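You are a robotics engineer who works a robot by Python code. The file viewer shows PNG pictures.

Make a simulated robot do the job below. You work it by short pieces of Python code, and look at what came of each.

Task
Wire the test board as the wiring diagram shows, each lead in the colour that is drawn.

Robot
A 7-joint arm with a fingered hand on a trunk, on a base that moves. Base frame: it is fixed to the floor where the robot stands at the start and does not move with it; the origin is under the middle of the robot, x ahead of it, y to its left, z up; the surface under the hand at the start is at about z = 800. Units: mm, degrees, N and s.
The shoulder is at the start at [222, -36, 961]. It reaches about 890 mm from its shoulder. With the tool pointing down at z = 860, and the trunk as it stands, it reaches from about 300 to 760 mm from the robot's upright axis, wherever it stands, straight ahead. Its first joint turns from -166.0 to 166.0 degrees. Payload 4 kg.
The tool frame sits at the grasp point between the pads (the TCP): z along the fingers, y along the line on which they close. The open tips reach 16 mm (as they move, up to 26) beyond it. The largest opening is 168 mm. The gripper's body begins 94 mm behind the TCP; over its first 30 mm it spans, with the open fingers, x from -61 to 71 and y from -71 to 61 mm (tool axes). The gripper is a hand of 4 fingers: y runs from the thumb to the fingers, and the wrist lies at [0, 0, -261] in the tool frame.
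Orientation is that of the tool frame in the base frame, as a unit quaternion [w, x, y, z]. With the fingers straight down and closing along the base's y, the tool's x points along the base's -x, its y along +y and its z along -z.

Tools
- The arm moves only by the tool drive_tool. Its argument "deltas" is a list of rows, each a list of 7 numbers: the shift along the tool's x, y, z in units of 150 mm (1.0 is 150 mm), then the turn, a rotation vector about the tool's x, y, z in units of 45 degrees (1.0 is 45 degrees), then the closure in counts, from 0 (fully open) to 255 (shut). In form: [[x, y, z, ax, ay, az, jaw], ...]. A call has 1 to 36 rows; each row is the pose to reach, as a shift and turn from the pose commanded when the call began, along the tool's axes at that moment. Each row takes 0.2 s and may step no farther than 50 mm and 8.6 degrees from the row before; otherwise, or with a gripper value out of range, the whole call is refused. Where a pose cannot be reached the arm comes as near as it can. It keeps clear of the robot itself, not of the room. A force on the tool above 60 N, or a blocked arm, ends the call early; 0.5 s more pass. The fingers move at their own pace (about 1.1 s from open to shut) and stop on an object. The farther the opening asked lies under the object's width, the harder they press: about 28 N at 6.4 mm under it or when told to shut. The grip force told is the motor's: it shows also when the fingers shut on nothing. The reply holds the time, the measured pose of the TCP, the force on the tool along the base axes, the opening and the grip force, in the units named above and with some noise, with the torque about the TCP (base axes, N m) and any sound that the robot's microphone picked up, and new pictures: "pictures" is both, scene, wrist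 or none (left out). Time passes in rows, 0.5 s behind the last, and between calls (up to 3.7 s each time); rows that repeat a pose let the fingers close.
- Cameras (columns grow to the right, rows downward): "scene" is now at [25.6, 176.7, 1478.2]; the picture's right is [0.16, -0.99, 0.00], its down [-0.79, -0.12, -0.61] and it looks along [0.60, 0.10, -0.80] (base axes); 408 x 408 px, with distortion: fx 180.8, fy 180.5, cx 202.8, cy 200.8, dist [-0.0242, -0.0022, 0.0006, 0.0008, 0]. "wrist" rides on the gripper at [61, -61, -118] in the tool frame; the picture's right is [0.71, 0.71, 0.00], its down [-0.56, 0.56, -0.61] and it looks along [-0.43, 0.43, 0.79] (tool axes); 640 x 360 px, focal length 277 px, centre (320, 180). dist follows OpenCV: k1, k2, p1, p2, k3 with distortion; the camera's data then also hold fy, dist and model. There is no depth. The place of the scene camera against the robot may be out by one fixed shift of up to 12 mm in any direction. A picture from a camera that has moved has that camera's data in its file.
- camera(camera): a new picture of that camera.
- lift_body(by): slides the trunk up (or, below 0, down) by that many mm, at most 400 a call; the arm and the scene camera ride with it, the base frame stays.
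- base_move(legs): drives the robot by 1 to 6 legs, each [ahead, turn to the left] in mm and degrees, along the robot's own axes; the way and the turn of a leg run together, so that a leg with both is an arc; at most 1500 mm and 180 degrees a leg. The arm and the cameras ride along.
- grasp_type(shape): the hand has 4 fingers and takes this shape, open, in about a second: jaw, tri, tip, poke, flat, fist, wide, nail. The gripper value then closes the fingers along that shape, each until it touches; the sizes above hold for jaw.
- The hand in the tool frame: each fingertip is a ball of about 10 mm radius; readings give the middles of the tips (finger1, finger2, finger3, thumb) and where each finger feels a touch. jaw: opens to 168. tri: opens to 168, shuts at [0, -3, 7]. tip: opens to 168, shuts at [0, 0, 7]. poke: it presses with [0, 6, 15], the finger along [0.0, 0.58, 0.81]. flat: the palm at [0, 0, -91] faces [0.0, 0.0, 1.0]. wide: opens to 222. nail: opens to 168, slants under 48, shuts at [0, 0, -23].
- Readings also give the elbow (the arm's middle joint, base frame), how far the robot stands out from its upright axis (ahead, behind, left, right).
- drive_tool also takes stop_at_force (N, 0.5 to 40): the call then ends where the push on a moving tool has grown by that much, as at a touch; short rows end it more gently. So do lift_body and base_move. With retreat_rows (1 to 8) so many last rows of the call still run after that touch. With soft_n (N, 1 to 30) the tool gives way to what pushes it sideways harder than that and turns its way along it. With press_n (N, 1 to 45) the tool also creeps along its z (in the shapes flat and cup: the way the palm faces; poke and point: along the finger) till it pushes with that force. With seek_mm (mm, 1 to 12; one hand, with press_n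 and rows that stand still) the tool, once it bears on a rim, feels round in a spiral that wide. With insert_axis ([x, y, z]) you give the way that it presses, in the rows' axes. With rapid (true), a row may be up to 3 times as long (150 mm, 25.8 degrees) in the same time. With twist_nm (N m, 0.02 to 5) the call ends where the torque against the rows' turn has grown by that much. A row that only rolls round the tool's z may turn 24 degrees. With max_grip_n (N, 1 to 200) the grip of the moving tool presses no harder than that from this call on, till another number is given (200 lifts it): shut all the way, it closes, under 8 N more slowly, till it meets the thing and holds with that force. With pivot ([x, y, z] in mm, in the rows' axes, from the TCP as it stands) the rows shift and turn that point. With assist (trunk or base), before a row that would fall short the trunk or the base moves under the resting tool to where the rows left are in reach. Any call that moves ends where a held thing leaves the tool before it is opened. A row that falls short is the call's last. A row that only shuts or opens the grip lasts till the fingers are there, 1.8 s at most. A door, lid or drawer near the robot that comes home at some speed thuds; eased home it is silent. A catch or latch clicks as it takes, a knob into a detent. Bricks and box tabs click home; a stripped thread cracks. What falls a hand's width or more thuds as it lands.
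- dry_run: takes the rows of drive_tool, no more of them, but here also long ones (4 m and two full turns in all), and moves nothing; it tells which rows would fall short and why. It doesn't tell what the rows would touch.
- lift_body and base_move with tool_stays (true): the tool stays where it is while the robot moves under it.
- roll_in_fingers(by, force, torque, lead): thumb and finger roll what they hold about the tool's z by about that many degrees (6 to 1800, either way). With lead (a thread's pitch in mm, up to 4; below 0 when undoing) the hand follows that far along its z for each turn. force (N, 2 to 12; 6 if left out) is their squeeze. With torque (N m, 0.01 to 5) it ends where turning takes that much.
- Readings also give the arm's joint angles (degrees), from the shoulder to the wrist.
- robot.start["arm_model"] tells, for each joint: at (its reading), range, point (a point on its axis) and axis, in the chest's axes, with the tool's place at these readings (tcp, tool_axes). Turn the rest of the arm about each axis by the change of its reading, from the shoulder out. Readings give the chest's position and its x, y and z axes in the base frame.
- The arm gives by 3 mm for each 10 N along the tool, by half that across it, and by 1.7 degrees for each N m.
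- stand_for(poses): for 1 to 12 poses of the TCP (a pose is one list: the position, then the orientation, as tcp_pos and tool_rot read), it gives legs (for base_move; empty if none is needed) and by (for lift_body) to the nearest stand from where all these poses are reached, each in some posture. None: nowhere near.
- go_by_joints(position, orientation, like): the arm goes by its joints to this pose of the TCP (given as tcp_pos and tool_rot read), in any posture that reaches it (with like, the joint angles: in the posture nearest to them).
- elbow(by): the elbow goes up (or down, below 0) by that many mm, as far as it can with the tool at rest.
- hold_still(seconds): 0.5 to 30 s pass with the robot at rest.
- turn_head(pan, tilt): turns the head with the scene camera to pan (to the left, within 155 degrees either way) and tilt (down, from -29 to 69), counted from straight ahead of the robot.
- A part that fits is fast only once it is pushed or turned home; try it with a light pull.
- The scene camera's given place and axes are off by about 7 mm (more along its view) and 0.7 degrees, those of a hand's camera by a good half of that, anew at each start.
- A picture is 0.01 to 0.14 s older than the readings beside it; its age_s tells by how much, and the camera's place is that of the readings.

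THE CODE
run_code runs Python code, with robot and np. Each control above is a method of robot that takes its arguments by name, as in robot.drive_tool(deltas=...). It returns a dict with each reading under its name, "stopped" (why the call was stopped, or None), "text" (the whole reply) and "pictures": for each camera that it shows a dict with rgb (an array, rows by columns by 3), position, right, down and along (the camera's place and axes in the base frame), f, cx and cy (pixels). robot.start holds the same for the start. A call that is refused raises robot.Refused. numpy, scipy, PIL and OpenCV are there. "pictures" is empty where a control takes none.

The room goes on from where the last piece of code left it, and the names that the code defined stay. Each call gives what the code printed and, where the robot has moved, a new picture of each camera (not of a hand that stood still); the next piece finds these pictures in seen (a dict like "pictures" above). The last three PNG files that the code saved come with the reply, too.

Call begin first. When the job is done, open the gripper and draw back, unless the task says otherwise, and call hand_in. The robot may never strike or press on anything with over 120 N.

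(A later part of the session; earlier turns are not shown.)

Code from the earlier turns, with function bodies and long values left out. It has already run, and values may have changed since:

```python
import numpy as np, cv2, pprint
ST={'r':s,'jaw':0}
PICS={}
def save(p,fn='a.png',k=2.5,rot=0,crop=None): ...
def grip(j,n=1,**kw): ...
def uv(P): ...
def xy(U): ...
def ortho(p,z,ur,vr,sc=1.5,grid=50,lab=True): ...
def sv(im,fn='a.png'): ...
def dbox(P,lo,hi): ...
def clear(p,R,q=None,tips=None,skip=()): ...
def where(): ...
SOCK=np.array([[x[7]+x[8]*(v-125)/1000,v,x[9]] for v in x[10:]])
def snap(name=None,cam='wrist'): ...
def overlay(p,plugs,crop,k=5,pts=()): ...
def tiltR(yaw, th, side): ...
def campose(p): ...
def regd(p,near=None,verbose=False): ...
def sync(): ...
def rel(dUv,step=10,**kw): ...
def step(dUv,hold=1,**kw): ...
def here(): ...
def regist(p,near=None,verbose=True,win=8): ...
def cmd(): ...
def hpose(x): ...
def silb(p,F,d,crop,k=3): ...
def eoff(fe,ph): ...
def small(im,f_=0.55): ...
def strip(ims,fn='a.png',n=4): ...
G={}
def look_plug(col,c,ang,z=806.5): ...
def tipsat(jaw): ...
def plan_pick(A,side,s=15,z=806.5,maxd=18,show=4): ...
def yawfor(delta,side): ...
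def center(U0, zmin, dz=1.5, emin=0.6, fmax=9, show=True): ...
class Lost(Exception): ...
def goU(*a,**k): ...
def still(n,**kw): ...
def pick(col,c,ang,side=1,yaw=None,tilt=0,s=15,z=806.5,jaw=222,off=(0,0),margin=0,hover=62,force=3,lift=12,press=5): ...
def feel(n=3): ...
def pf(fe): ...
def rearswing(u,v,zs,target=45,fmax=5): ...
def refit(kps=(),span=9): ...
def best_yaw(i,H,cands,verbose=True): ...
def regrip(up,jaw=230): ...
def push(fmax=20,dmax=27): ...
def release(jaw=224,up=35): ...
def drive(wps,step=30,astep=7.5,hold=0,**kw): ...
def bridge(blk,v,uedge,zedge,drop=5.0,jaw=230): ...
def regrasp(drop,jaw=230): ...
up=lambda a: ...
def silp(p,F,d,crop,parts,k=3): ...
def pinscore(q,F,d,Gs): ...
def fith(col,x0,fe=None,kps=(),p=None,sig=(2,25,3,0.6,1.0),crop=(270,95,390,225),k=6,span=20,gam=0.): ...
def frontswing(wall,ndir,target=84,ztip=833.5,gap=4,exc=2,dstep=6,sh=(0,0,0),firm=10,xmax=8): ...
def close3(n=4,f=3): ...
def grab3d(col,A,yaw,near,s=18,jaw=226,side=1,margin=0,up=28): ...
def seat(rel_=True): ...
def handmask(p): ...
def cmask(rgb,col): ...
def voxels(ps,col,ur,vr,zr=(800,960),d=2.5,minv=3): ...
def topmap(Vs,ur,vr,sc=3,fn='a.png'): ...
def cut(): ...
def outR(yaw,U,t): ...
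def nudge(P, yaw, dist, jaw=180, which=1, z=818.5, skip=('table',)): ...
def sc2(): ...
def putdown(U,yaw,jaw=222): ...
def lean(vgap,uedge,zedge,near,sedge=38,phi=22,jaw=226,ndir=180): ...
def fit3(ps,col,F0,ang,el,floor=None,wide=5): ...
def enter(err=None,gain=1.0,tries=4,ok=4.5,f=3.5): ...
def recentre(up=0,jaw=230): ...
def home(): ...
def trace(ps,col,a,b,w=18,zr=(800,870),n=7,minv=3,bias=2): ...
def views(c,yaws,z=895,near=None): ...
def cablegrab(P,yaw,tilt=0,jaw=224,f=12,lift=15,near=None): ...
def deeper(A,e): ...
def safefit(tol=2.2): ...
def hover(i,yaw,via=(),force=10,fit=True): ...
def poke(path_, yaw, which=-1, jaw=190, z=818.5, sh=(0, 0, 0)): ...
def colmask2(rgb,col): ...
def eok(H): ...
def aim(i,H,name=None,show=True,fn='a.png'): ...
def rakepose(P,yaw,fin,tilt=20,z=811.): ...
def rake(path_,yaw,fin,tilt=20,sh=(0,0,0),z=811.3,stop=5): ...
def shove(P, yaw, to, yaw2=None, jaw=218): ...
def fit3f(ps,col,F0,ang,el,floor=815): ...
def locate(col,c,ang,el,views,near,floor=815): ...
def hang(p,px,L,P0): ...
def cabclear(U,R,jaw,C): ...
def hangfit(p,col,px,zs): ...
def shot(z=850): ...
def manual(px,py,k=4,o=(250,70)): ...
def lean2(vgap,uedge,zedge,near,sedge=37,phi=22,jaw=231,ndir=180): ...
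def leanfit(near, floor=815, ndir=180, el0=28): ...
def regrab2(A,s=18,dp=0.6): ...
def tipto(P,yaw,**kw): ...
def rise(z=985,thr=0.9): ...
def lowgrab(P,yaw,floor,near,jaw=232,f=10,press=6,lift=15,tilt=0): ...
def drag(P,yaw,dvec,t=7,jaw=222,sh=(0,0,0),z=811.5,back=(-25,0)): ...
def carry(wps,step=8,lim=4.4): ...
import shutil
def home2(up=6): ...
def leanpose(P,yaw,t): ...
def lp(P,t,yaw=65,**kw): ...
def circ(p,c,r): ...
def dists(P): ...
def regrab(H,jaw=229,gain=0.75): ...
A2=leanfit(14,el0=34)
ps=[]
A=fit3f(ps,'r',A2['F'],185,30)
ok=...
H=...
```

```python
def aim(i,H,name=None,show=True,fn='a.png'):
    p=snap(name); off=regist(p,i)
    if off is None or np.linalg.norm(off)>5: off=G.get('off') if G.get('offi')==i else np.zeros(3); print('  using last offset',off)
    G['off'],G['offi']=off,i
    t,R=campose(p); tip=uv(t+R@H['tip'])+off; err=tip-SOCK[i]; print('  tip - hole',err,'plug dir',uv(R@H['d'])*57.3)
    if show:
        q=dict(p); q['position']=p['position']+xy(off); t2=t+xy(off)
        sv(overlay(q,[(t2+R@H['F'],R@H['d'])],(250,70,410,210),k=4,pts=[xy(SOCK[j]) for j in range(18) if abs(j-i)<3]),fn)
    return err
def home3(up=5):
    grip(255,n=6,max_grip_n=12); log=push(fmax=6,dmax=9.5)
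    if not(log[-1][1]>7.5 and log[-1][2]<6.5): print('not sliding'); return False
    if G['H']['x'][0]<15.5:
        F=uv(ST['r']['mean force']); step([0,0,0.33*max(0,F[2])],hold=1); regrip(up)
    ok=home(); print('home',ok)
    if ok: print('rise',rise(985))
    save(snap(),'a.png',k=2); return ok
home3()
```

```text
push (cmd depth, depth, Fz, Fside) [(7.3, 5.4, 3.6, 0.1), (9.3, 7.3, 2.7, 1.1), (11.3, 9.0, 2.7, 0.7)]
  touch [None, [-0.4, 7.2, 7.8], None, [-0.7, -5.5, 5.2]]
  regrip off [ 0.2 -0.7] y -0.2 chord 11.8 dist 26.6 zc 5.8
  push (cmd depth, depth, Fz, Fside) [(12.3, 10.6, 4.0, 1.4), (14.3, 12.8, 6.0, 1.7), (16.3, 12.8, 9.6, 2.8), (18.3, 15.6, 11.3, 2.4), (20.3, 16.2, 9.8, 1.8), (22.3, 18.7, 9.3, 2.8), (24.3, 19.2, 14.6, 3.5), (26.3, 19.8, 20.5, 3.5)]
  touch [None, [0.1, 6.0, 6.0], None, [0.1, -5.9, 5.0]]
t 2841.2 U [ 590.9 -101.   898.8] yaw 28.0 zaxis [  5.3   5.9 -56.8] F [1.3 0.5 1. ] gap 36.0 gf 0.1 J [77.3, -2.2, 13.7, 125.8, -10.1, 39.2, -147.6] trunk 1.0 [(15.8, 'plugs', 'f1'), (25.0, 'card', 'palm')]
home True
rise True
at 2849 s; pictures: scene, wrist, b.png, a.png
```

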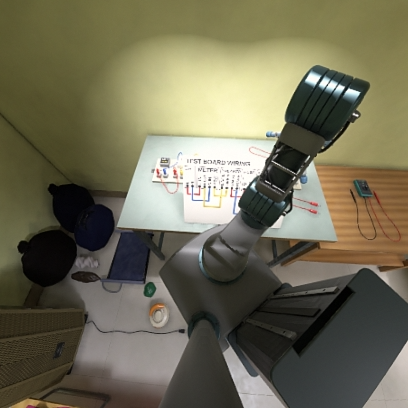

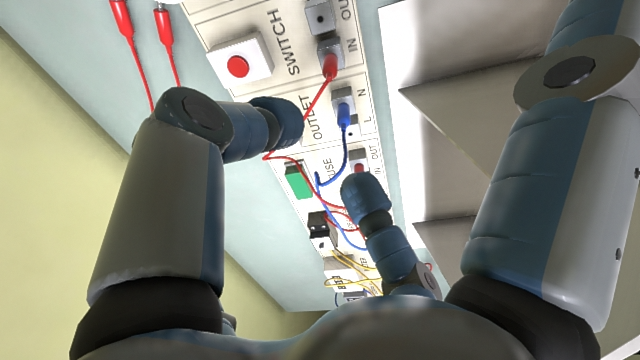

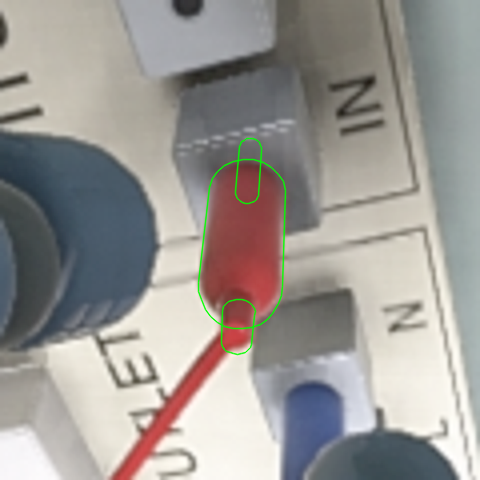

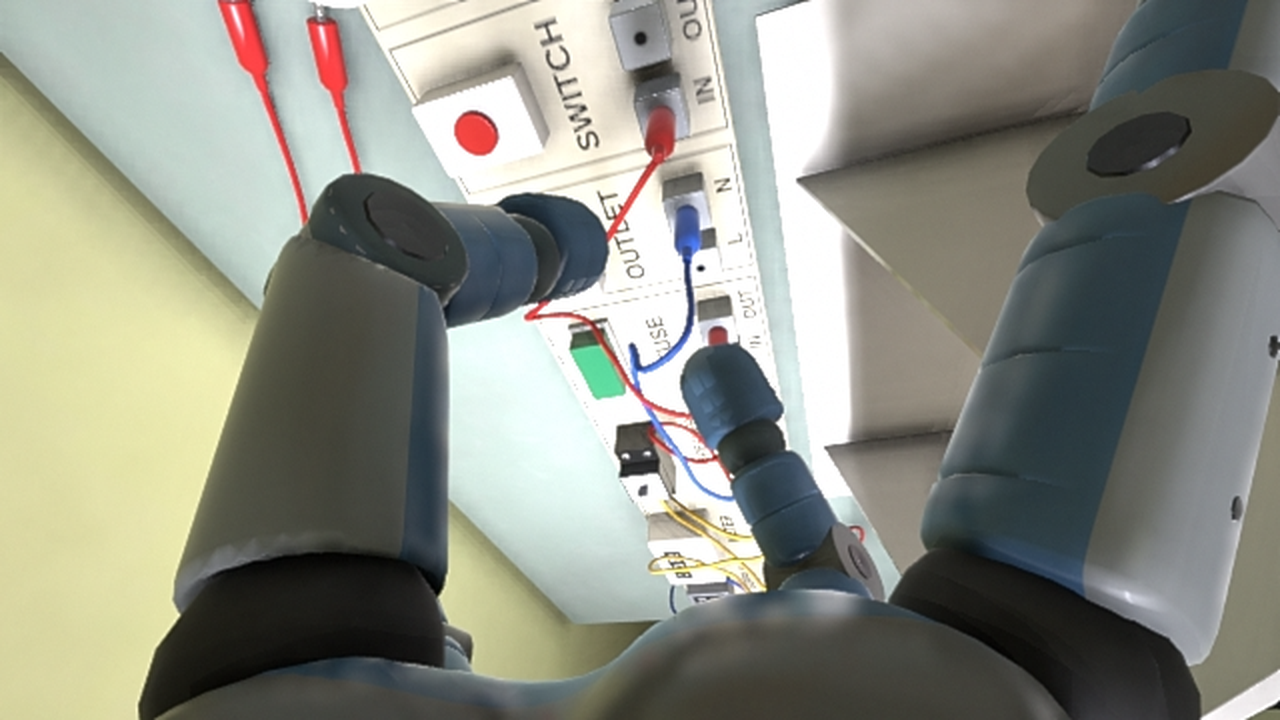

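```python
grip(165,max_grip_n=200); goU([690,-100,1000],20,step=25,margin=4); goU([755,-140,985],-100,step=25,margin=4); goU([778,-178,885],-115,step=20,hold=1,margin=3)
A1=look_plug('r',(778,-180),-115); A0=look_plug('r',(745,-160),-115); pl=plan_pick(A1,-1,s=15,show=2); sv(ortho(PICS['lp'],805,(680,880),(-240,0),sc=4),'a.png'); where()
```

```text
plug F [ 771.2 -191.7  806.5] ang -115.2 fill 0.92 cmd-cam [ 1.  -0.7  0.2]
  plug F [ 736.8 -172.6  806.5] ang -117.1 fill 0.94 cmd-cam [ 1.  -0.7  0.2]
   (np.float64(6.0), {'yaw': -115.1614234980256, 'tilt': 0, 'jaw': 220, 'off': [0.0, -0.0]}, 0.0, (16.8, 'board', 'f3'))
   (np.float64(5.9), {'yaw': -118.1614234980256, 'tilt': 0, 'jaw': 220, 'off': [0.0, -0.0]}, -3.0, (17.5, 'board', 'f3'))
t 2856.3 U [ 778.2 -177.8  884.1] yaw -114.8 zaxis [ -0.1   0.1 -57.3] F [-0.8 -0.3 -0.3] gap 59.0 gf 0.1 J [56.5, 14.5, 57.0, 54.7, -0.2, 68.3, -6.8] trunk 1.0 [(34.3, 'lamp', 'f3'), (49.9, 'switch', 'f3')]
at 2856 s; pictures: scene, wrist, a.png
```

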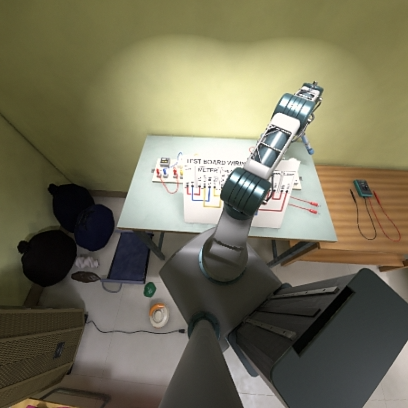

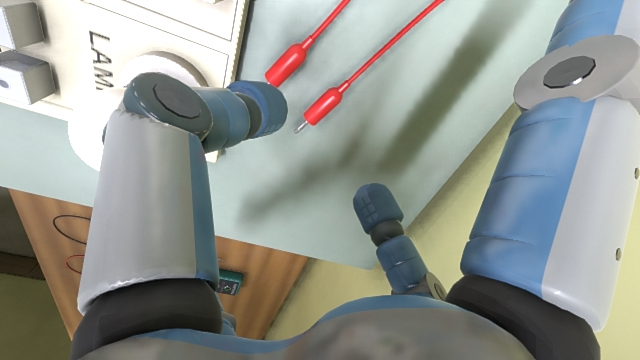

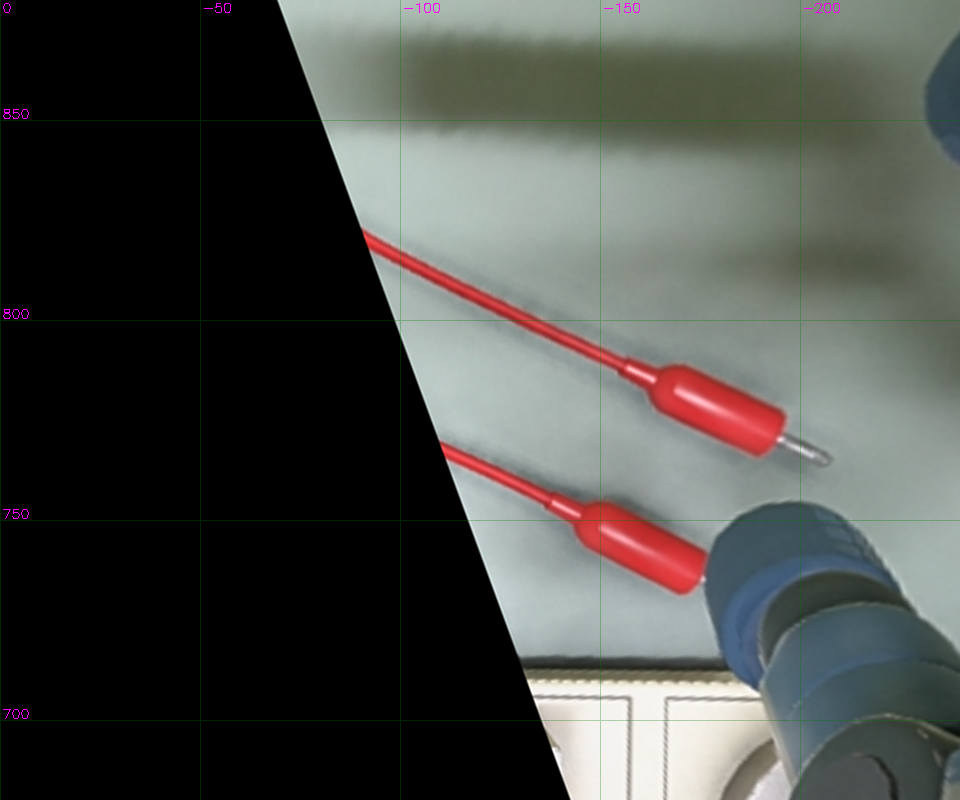

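```python
_dists2=dists
def dists(P):
    D=_dists2(P); Q=P.copy(); Q[:,0]-=0.00985*(P[:,1]-125); D['board']=dbox(Q,(571,-246,700),(719.8,492,815)); return D
pl=plan_pick(A0,-1,s=18,maxd=9)
R=tiltR(pl['yaw'],pl['tilt'],-1); P=A0['F']-18*A0['d']; print(clear(xy(P+[0,0,11.4]),R,tips=tipsat(227),skip=('table',))[:4])
```

```text
(np.float64(-3.6), {'yaw': -114.10375268274093, 'tilt': 3, 'jaw': 226, 'off': [2.7, -1.2]}, 3.0, (-1.7, 'board', 'f3'))
   (np.float64(-3.6), {'yaw': -111.10375268274093, 'tilt': 0, 'jaw': 226, 'off': [2.8, -1.1]}, 6.0, (-1.8, 'board', 'f3'))
   (np.float64(-4.0), {'yaw': -114.10375268274093, 'tilt': 3, 'jaw': 220, 'off': [3.2, -1.4]}, 3.0, (-2.6, 'board', 'f3'))
   (np.float64(-4.0), {'yaw': -111.10375268274093, 'tilt': 0, 'jaw': 220, 'off': [3.3, -1.3]}, 6.0, (-2.7, 'board', 'f3'))
[(-3.3, 'board', 'f3'), (-2.6, 'switch', 'f3'), (9.4, 'lamp', 'f2'), (71.8, 'outlet', 'f3')]
at 2856 s; pictures: none, as the robot has not moved
```

```python
H=pick('r',(778,-178),-115,side=-1,s=15,jaw=223,press=6.5); print(G['fe']['off']); shutil.copy('a.png','b.png')
if G['fe']['off'][1]<3.4:
    carry([([795,-150,845],-110),([815,-80,850],-100),([828,-10,850],-92),([830,50,850],-88)])
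    save(snap(cam='scene'),'b.png',k=8,crop=(190,120,320,190))
```

```text
plug F [ 771.2 -191.   806.5] ang -115.0 fill 0.92 cmd-cam [ 0.2 -1.4  0.6]
  clear [(21.0, 'board', 'f3'), (23.9, 'switch', 'f3'), (26.1, 'lamp', 'f3')]
STOPPED stopped in row 8: the force on the tool changed by as much as was aske
  down at [ 779.2 -179.1  818.3] [None, [-1.2, 20.2, 17.7], None, None]
  press [0.5 0.4 2.5] [None, [-1.6, 20.3, 18.3], None, [-0.6, -20.9, 18.0]]
  press [-0.1  0.2  5.1] [None, [-0.6, 21.1, 18.2], None, [-1.1, -19.4, 17.7]]
  gap 7.4 gf 2.5 tips [-0.3, 12.7, 5.7] [-0.2, -11.5, 5.8] idle [118.9, -0.4, -8.5] touch [None, [0.1, 10.6, 13.1], None, [0.2, -7.5, 12.1]] meanF [-0.71, 0.56, 6.03]
  gap 6.6 gf 2.8 tips [0.0, 14.1, 6.7] [0.8, -12.0, 7.3] idle [110.9, -0.1, -3.3] touch [None, [0.1, 6.6, 9.1], None, [0.3, -4.4, 9.9]] meanF [-0.12, -0.1, -0.15]
  held [ 13.1 178.5  -0.3   0.8  -3.1] off [-0.1  2.6] chord 10.924999999999999
[-0.1  2.6]
[795, -150, 845] -110 [ 0.   0.1 -0.1] off [-0.2  2.7] y 0.2 chord 11.3 dist 26.1 zc 7.0
[815, -80, 850] -100 [-0.   0.3  0.3] off [0.  2.4] y 0.2 chord 10.5 dist 26.1 zc 7.0
[828, -10, 850] -92 [ 0.7 -0.  -0.1] off [-0.1  3.2] y 0.9 chord 11.3 dist 26.1 zc 7.0
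[830, 50, 850] -88 [-0.   0.3 -0.9] off [0.1 2.2] y 0.9 chord 10.7 dist 26.1 zc 7.0
at 2876 s; pictures: scene, wrist, a.png, b.png
```

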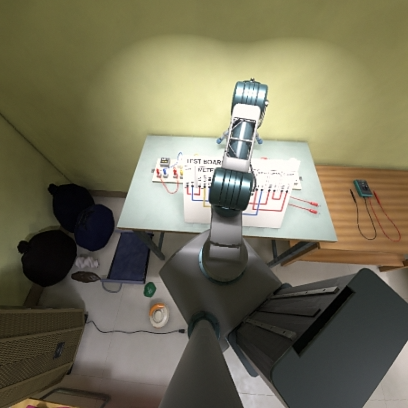

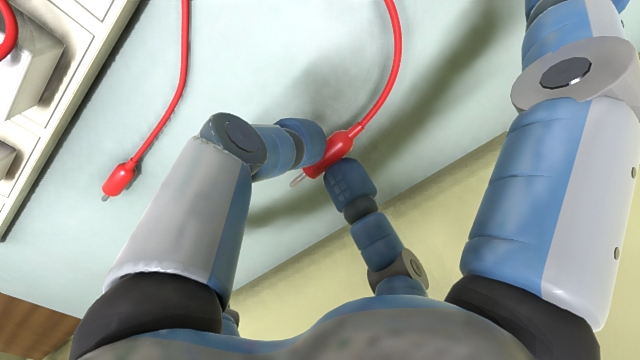

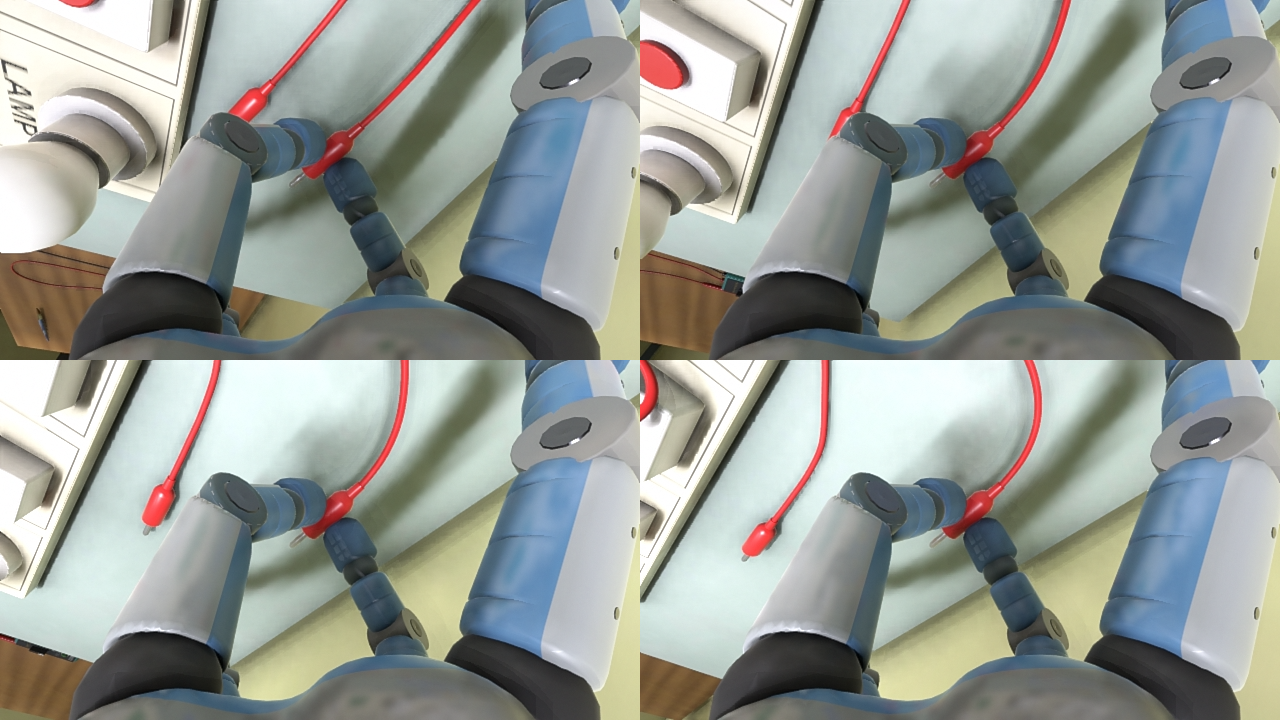

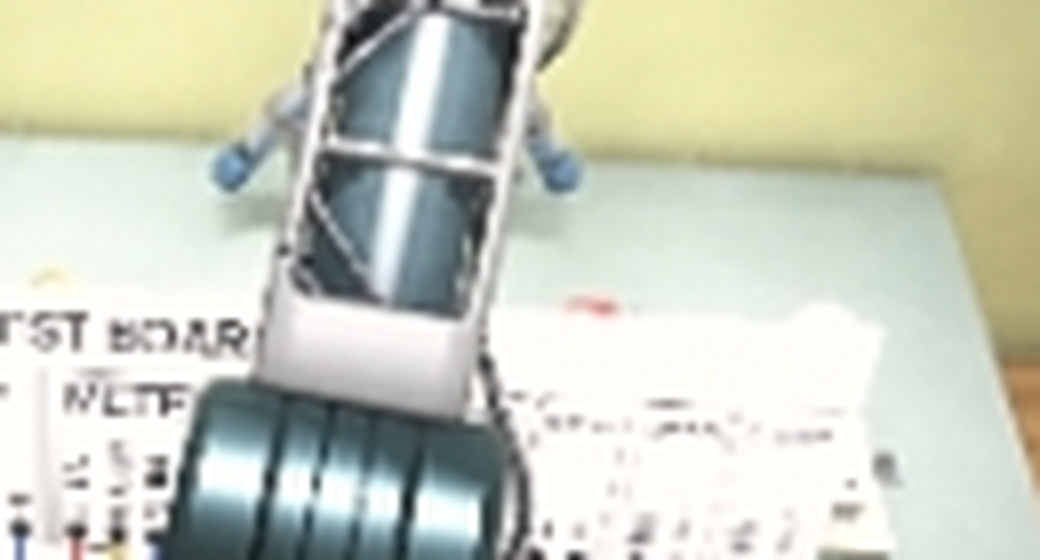

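```python
putdown([822,40],-90); grip(165,max_grip_n=200); goU([800,0,890],-90,margin=4); goU([770,-50,880],-95,hold=1,margin=3)
p=snap(); sv(ortho(p,805,(680,900),(-130,170),sc=4),'a.png'); A=look_plug('r',(764,-55),-100); pl=plan_pick(A,-1,s=15,show=2)
```

```text
STOPPED stopped in row 5: the force on the tool changed by as much as was aske
  plug F [ 761.1 -102.3  806.5] ang -91.1 fill 0.88 cmd-cam [-0.7  0.1 -0.2]
   (np.float64(5.1), {'yaw': -97.1449843790539, 'tilt': -3, 'jaw': 220, 'off': [0.0, -0.0]}, -6.0, (6.6, 'board', 'f3'))
   (np.float64(5.0), {'yaw': -100.1449843790539, 'tilt': 0, 'jaw': 220, 'off': [0.0, -0.0]}, -9.0, (6.7, 'board', 'f3'))
at 2887 s; pictures: scene, wrist, a.png
```

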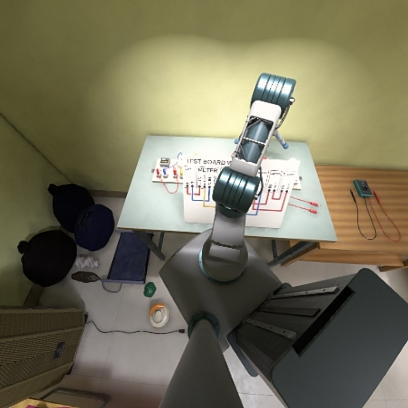

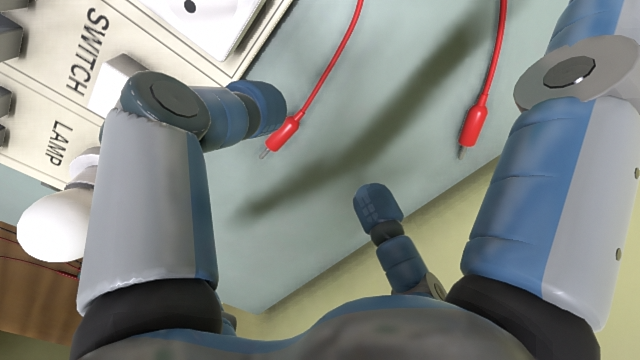

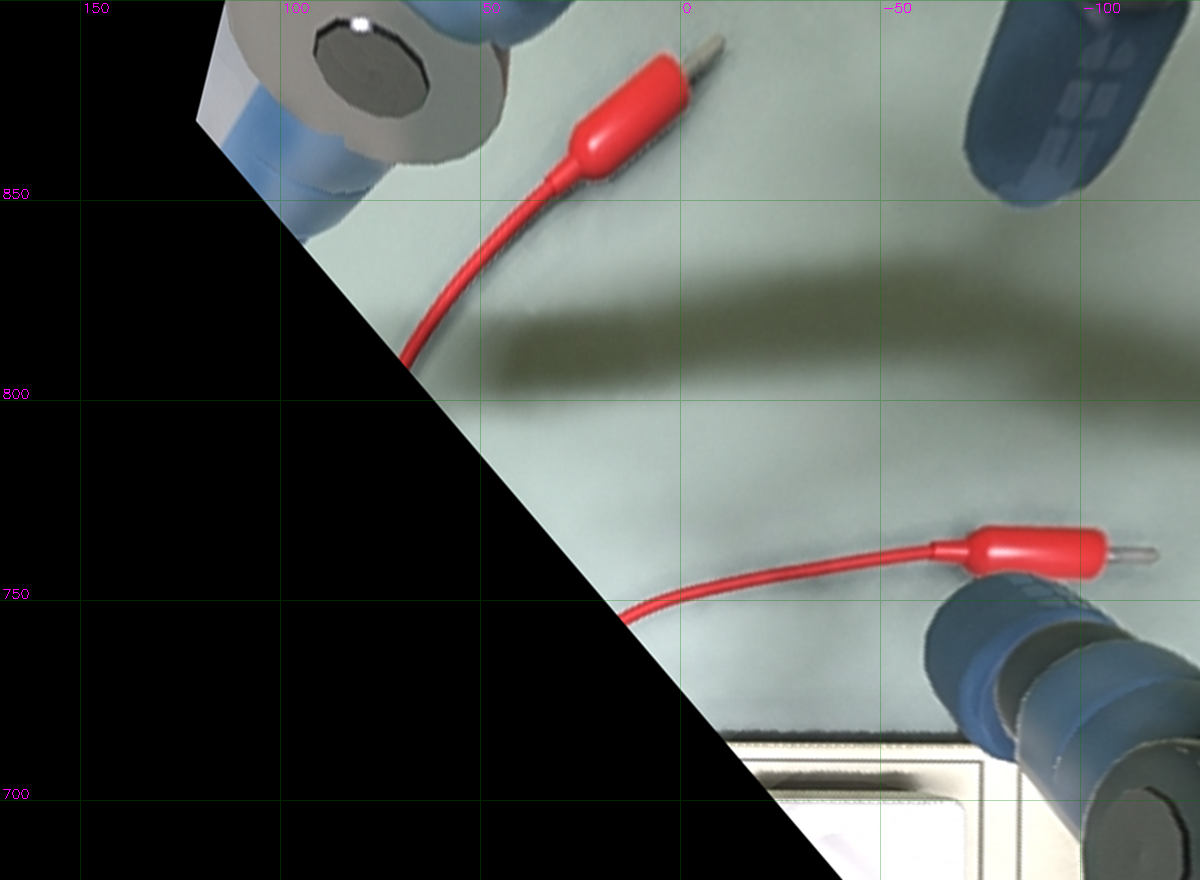

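```python
H=pick('r',(761,-87),-91,side=-1,yaw=-94,s=16,jaw=223,press=6.5); print(G['fe']['off']); shutil.copy('a.png','b.png')
if G['fe']['off'][1]<3.4:
    carry([([758,-100,875],-105),([735,-118,918],-135),([690,-118,918],-165),([648,-112,900],-180)]); H=refit()
```

```text
plug F [ 760.3 -101.8  806.5] ang -91.3 fill 0.93 cmd-cam [-0.3 -0.4  1.4]
  clear [(3.8, 'switch', 'f3'), (6.6, 'board', 'f3'), (19.2, 'outlet', 'f3')]
STOPPED stopped in row 8: the force on the tool changed by as much as was aske
  down at [761.  -87.  817.6] [None, [1.0, 20.5, 17.9], None, [0.7, -19.9, 17.5]]
  press [1.2 0.2 2.7] [None, [0.9, 21.1, 17.8], None, [0.9, -20.9, 18.1]]
  press [-0.1  0.8  5.4] [None, [-0.2, 21.2, 16.7], None, [0.0, -19.9, 19.2]]
  gap 10.2 gf 2.9 tips [-0.6, 14.2, 6.5] [0.3, -12.9, 5.2] idle [111.8, -0.1, -3.1] touch [None, [0.3, 7.8, 11.1], None, [1.2, -11.0, 13.7]] meanF [-0.23, -0.29, 4.36]
  gap 9.8 gf 2.6 tips [-0.6, 14.2, 6.5] [0.3, -12.9, 5.2] idle [111.8, -0.1, -3.1] touch [None, [-0.6, 6.1, 8.8], None, [-1.0, -5.9, 9.5]] meanF [-0.28, -0.16, -0.43]
  held [ 14.6 184.9   0.9   0.2  -2.7] off [-0.6  2.2] chord 12.05
[-0.6  2.2]
[758, -100, 875] -105 [ 0.2 -0.1 -1.3] off [-0.6  1.6] y 0.2 chord 11.5 dist 27.1 zc 5.8
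Traceback (most recent call last):
  File "code310", line 3, in <module>
    carry([([758,-100,875],-105),([735,-118,918],-135),([690,-118,918],-165),([648,-112,900],-180)]); H=refit()
    ~~~~~^^^^^^^^^^^^^^^^^^^^^^^^^^^^^^^^^^^^^^^^^^^^^^^^^^^^^^^^^^^^^^^^^^^^^^^^^^^^^^^^^^^^^^^^^^^
  File "code256", line 4, in carry
    r=goU(U,y,step=step,astep=3.5,hold=1,margin=4); fe=feel(1); print(U,y,uv(r['force']),pf(fe)); ims.append(snap()['rgb'])
  File "code65", line 4, in goU
    r=_goU0(*a,**k)
  File "code15", line 63, in goU
    if d<margin or e>3: raise RuntimeError(f'unsafe {w[:3]} ik {e}')
                        ^^^^^^^^^^^^^^^^^^^^^^^^^^^^^^^^^^^^^^^^^^^^
RuntimeError: unsafe [(-9.3, 'lamp', 'f2'), (41.1, 'switch', 'f3'), (50.5, 'card', 'shoulder')] ik 0.02955521428524499
at 2905 s; pictures: scene, wrist, a.png, b.png
```

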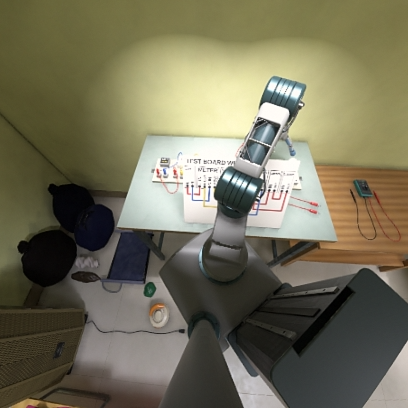

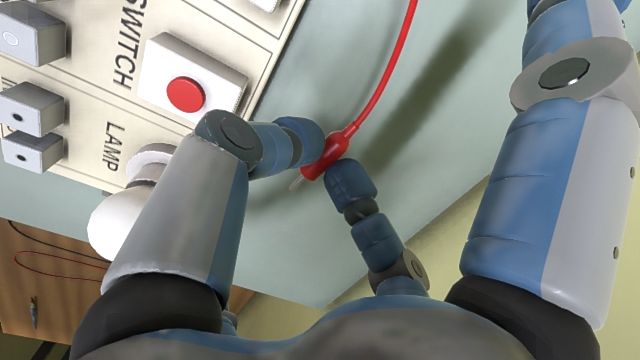

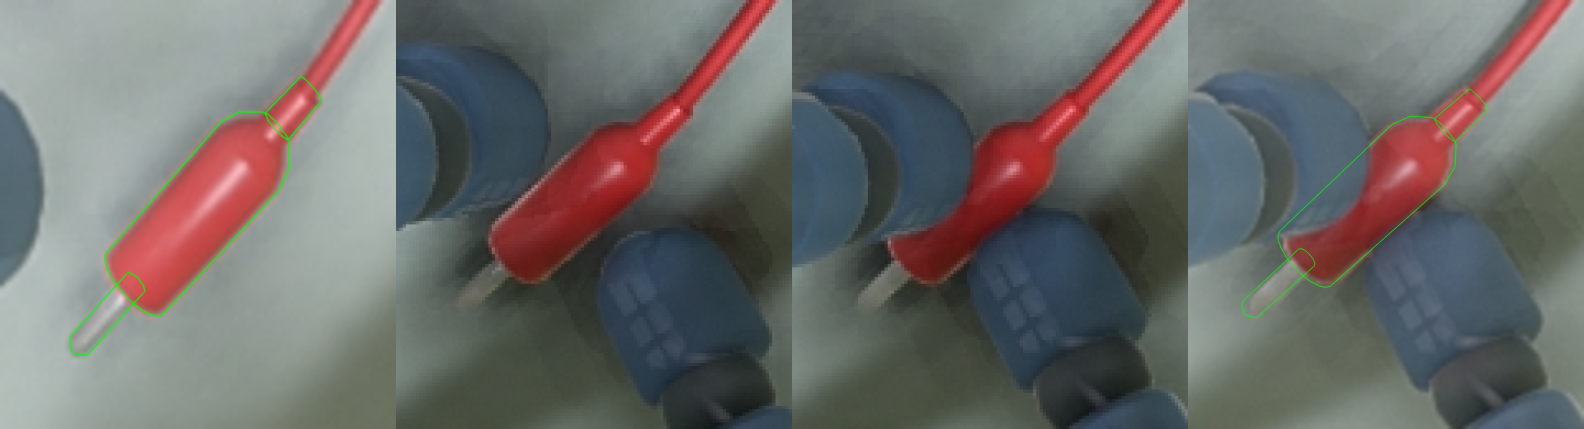

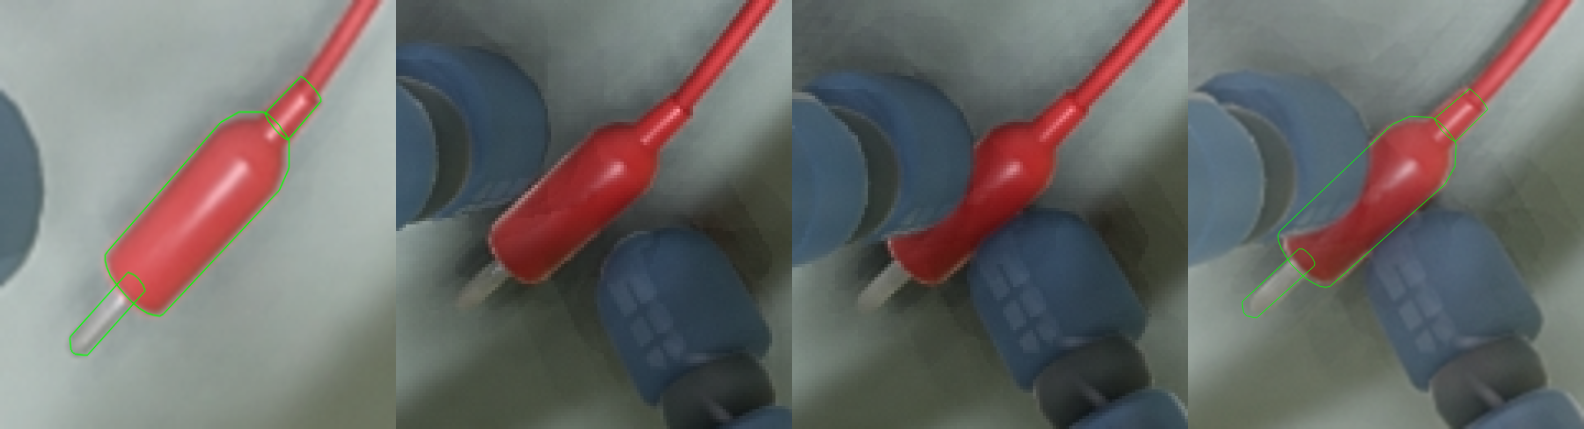

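```python
carry([([758,-100,925],-108),([735,-115,928],-135),([690,-118,925],-168),([648,-112,900],-180)]); H=refit()
```

```text
[758, -100, 925] -108 [-0.5 -0.  -0.5] off [-0.1  1.9] y -0.5 chord 12.9 dist 27.1 zc 5.8
[735, -115, 928] -135 [ 0.4  0.1 -0.4] off [-0.7  2. ] y -0.5 chord 12.9 dist 27.1 zc 5.8
[690, -118, 925] -168 [-0.3 -0.1  0.1] off [-0.4  2.2] y -0.1 chord 11.1 dist 27.1 zc 5.8
STOPPED stopped in row 3: the held thing left the tool; the commanded pose is 
Traceback (most recent call last):
  File "code311", line 1, in <module>
    carry([([758,-100,925],-108),([735,-115,928],-135),([690,-118,925],-168),([648,-112,900],-180)]); H=refit()
    ~~~~~^^^^^^^^^^^^^^^^^^^^^^^^^^^^^^^^^^^^^^^^^^^^^^^^^^^^^^^^^^^^^^^^^^^^^^^^^^^^^^^^^^^^^^^^^^^
  File "code256", line 4, in carry
    r=goU(U,y,step=step,astep=3.5,hold=1,margin=4); fe=feel(1); print(U,y,uv(r['force']),pf(fe)); ims.append(snap()['rgb'])
  File "code65", line 5, in goU
    if r['stopped'] and 'left the tool' in r['stopped']: raise Lost(r['stopped'])
                                                         ^^^^^^^^^^^^^^^^^^^^^^^^
Lost: stopped in row 3: the held thing left the tool; the commanded pose is now the measured one
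at 2912 s; pictures: scene, wrist
```

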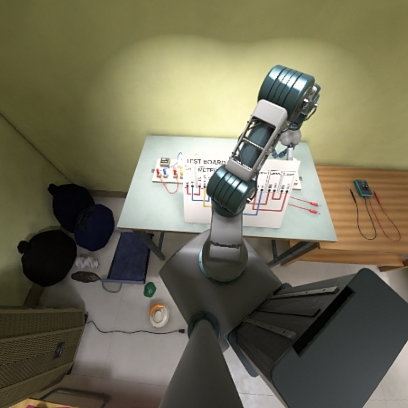

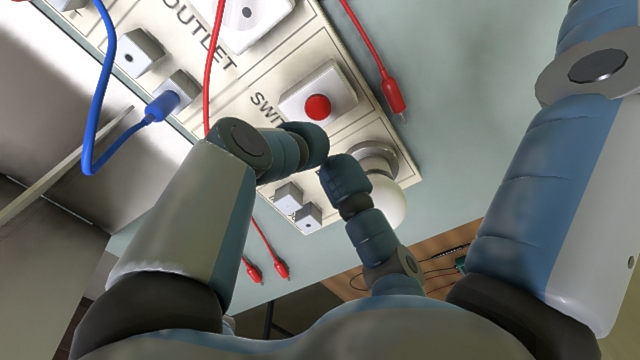

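```python
print(ST['r']['text'][:900]); sync(); grip(165,max_grip_n=200); goU([700,-110,965],-168,margin=4); goU([755,-90,945],-95,margin=4); goU([762,-100,900],-85,hold=1,margin=3)
p=regd(snap(),15); A=look_plug('r',(732,-145),-95); goU([780,0,930],-70,hold=1,margin=3); p2=snap()
sv(ortho(p,805,(680,860),(-220,20),sc=4),'a.png'); sv(ortho(p2,805,(660,915),(-160,140),sc=3.5),'b.png')
```

```text
time_s: 2912.4
tcp_pos: [690.4, -4.4, 918.6]
tool_rot: [0.0, 0.987, 0.162, 0.001]
force: [0.4, 0.1, -0.9]
wrist_torque: [0.0, -0.02, 0.03]
finger_gap: 0.0
grip_force: 3.2
shape: tip
fingertips: [[123.0, 0.0, -13.1], [-0.1, 8.8, 7.6], [-123.0, -0.3, -11.8], [0.4, -7.6, 8.4]]
joint angles: [42.3, 33.9, 30.6, 93.9, -0.2, 55.5, 43.8]
elbow: [462.0, 115.2, 1311.2]
joints allow a turn about the tool's z of: [130.0, -230.0]
trunk travel left (down, up): [-589.0, 1.0]
robot x, y, heading: [113.9, 129.3, 48.3]
stands out: [407.0, 258.0, 267.0, 596.0]
chest position: [113.2, 127.4, 1104.6]
chest axes: [[0.6627, 0.7489, 0.0], [-0.7489, 0.6627, 0.0001], [0.0, -0.0001, 1.0]]
head pan, tilt: [-35.0, 60.0]
stopped in row 3: the held thing left the tool; the commanded pose is now the measured one
code22:39: RuntimeWarning: invalid value encountered in scalar divide
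  return dict(F=uv(F),d=uv(d),ang=r.x[2]*3,fill=(S*M).sum()/S.sum(),im=overlay(p,[(F,d)],crop))
  plug F [ 778.2 -218.3  806.5] ang -58.7 fill nan cmd-cam [ 0.5 -2.3  1.7]
at 2919 s; pictures: scene, wrist, a.png, b.png
```

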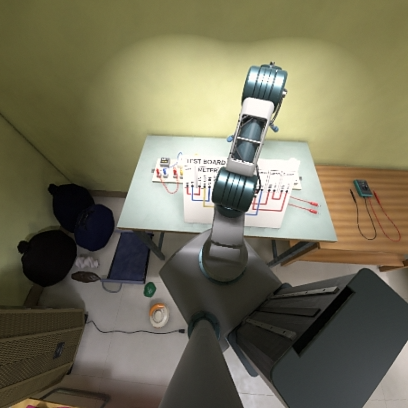

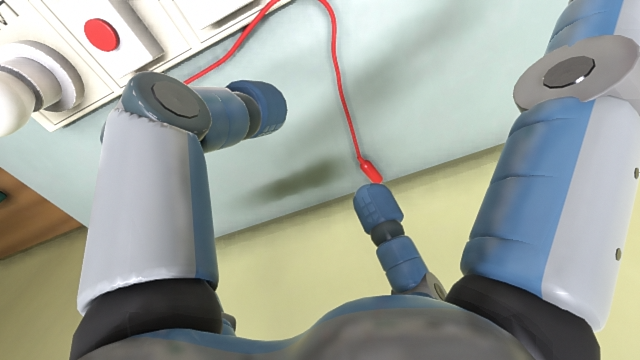

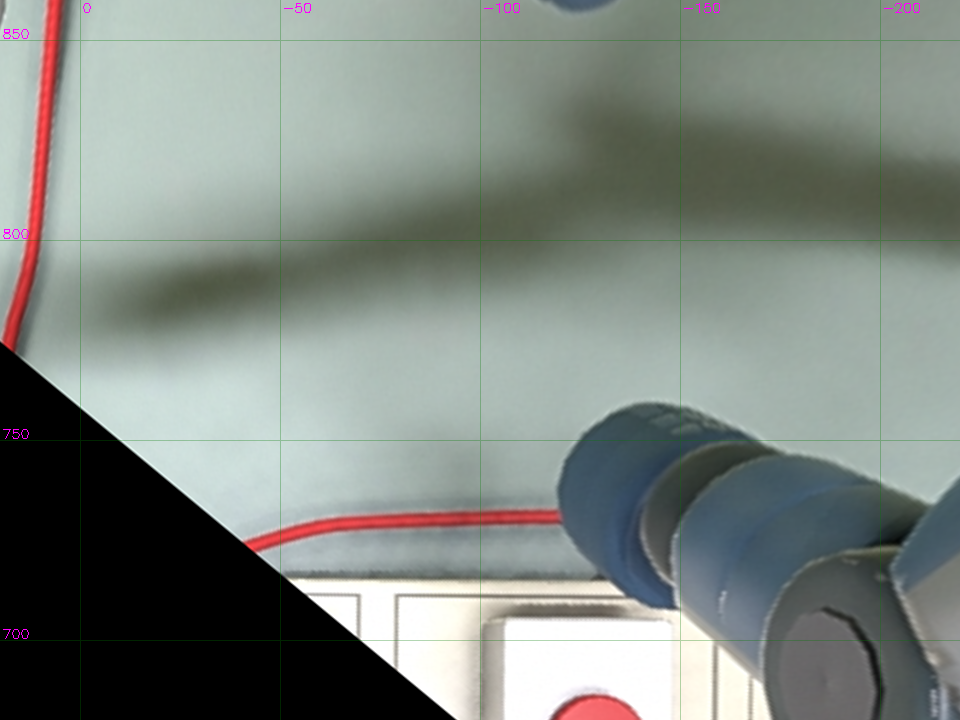

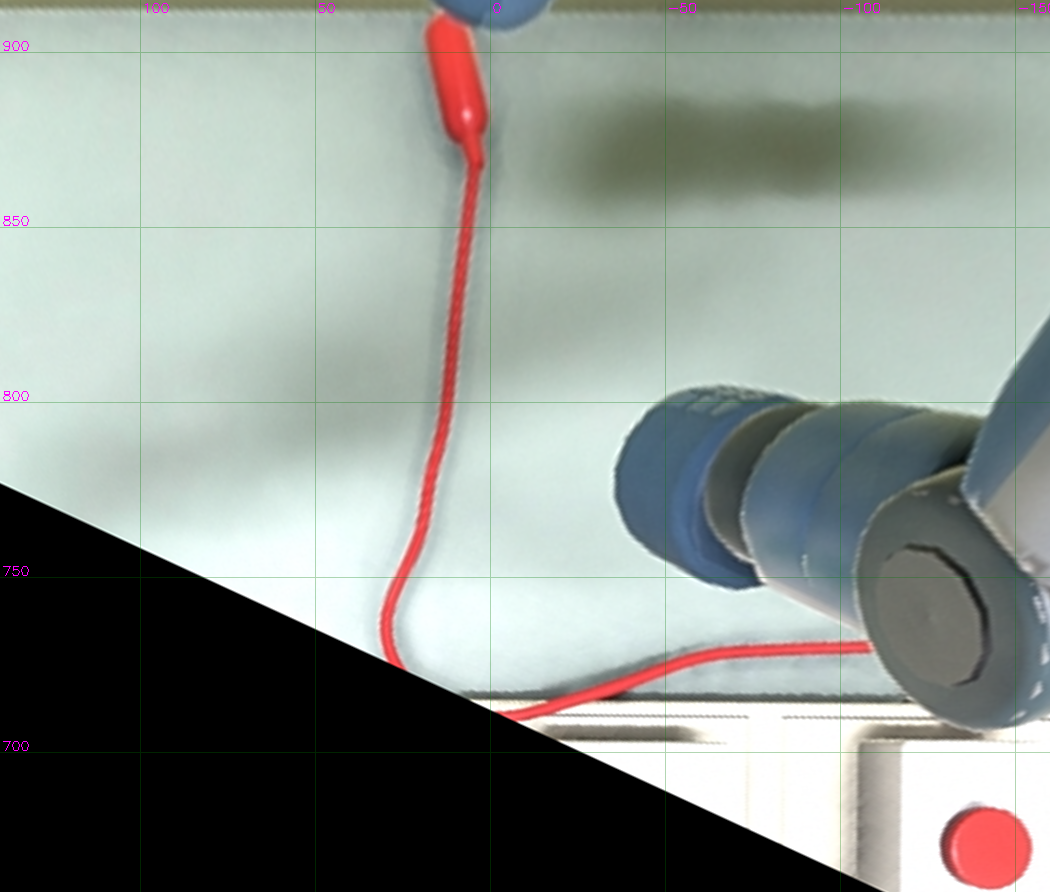

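```python
import inspect
p=snap('w0'); save(p,'a.png',k=2); s=snap('s0','scene'); save(s,'b.png',k=2.5); print(here()[0])
```

```text
[780.4  -0.3 930.1]
at 2919 s; pictures: a.png, b.png
```

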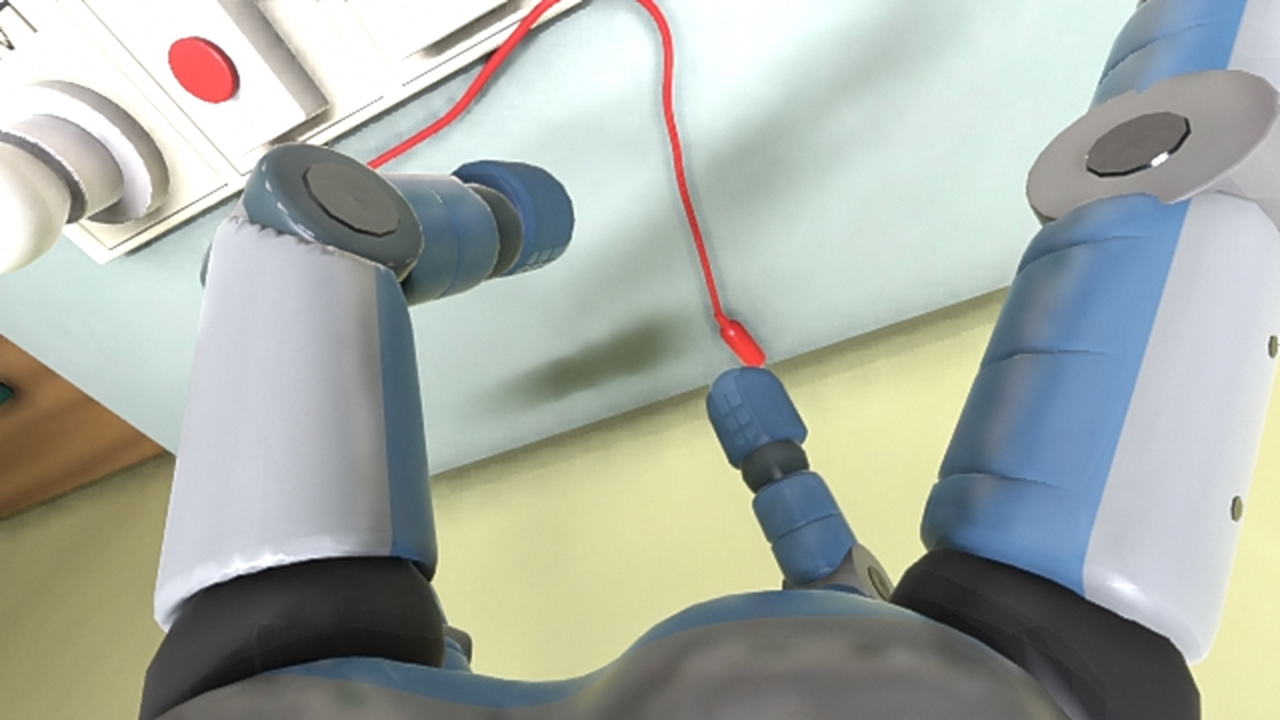

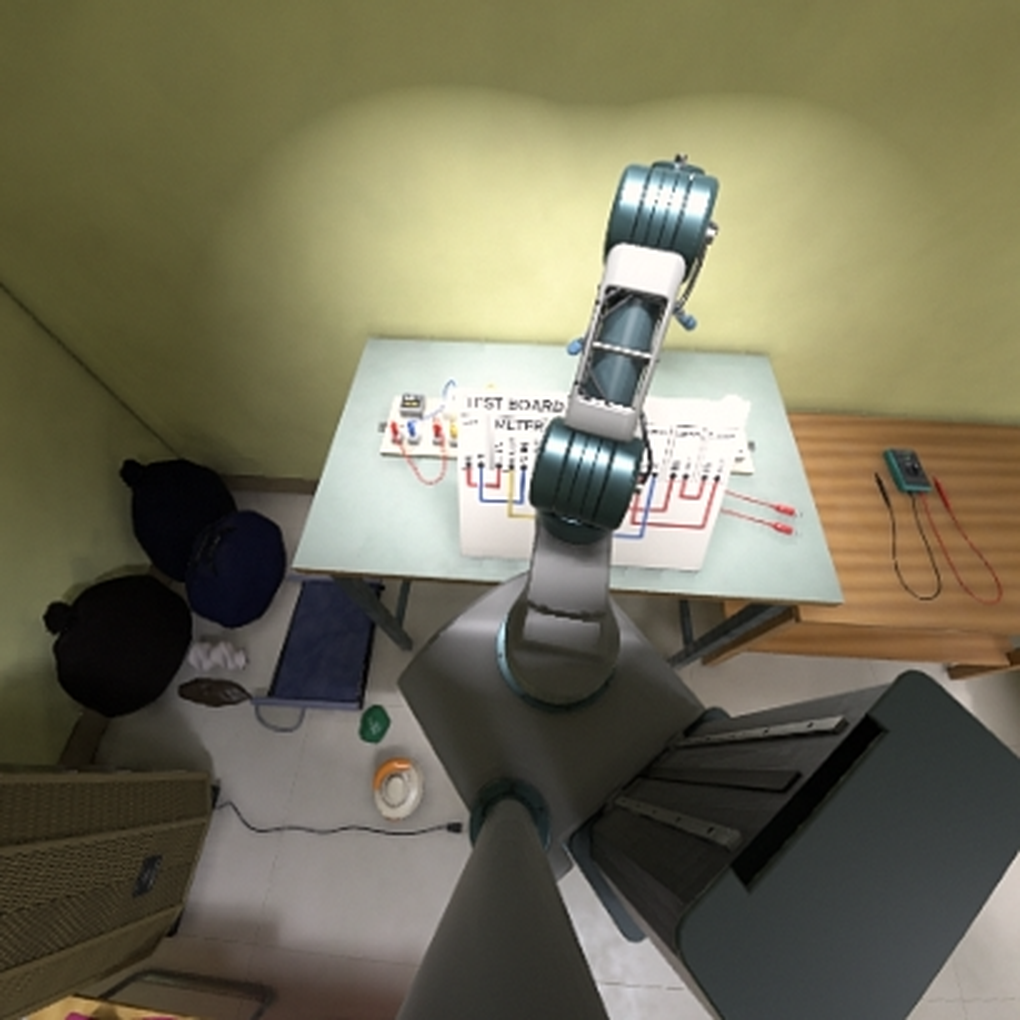

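```python
goU([790,-60,930],-70,step=20,hold=1,margin=4); p1=snap('w1')
goU([790,-110,900],-110,step=20,hold=1,margin=4); p2=snap('w2')
sv(np.vstack([p1['rgb'],p2['rgb']]),'a.png')
sv(np.hstack([ortho(p1,805,(680,920),(-250,80),sc=2),ortho(p2,805,(680,920),(-250,80),sc=2)]),'b.png')
```

```text
at 2922 s; pictures: scene, wrist, a.png, b.png
```

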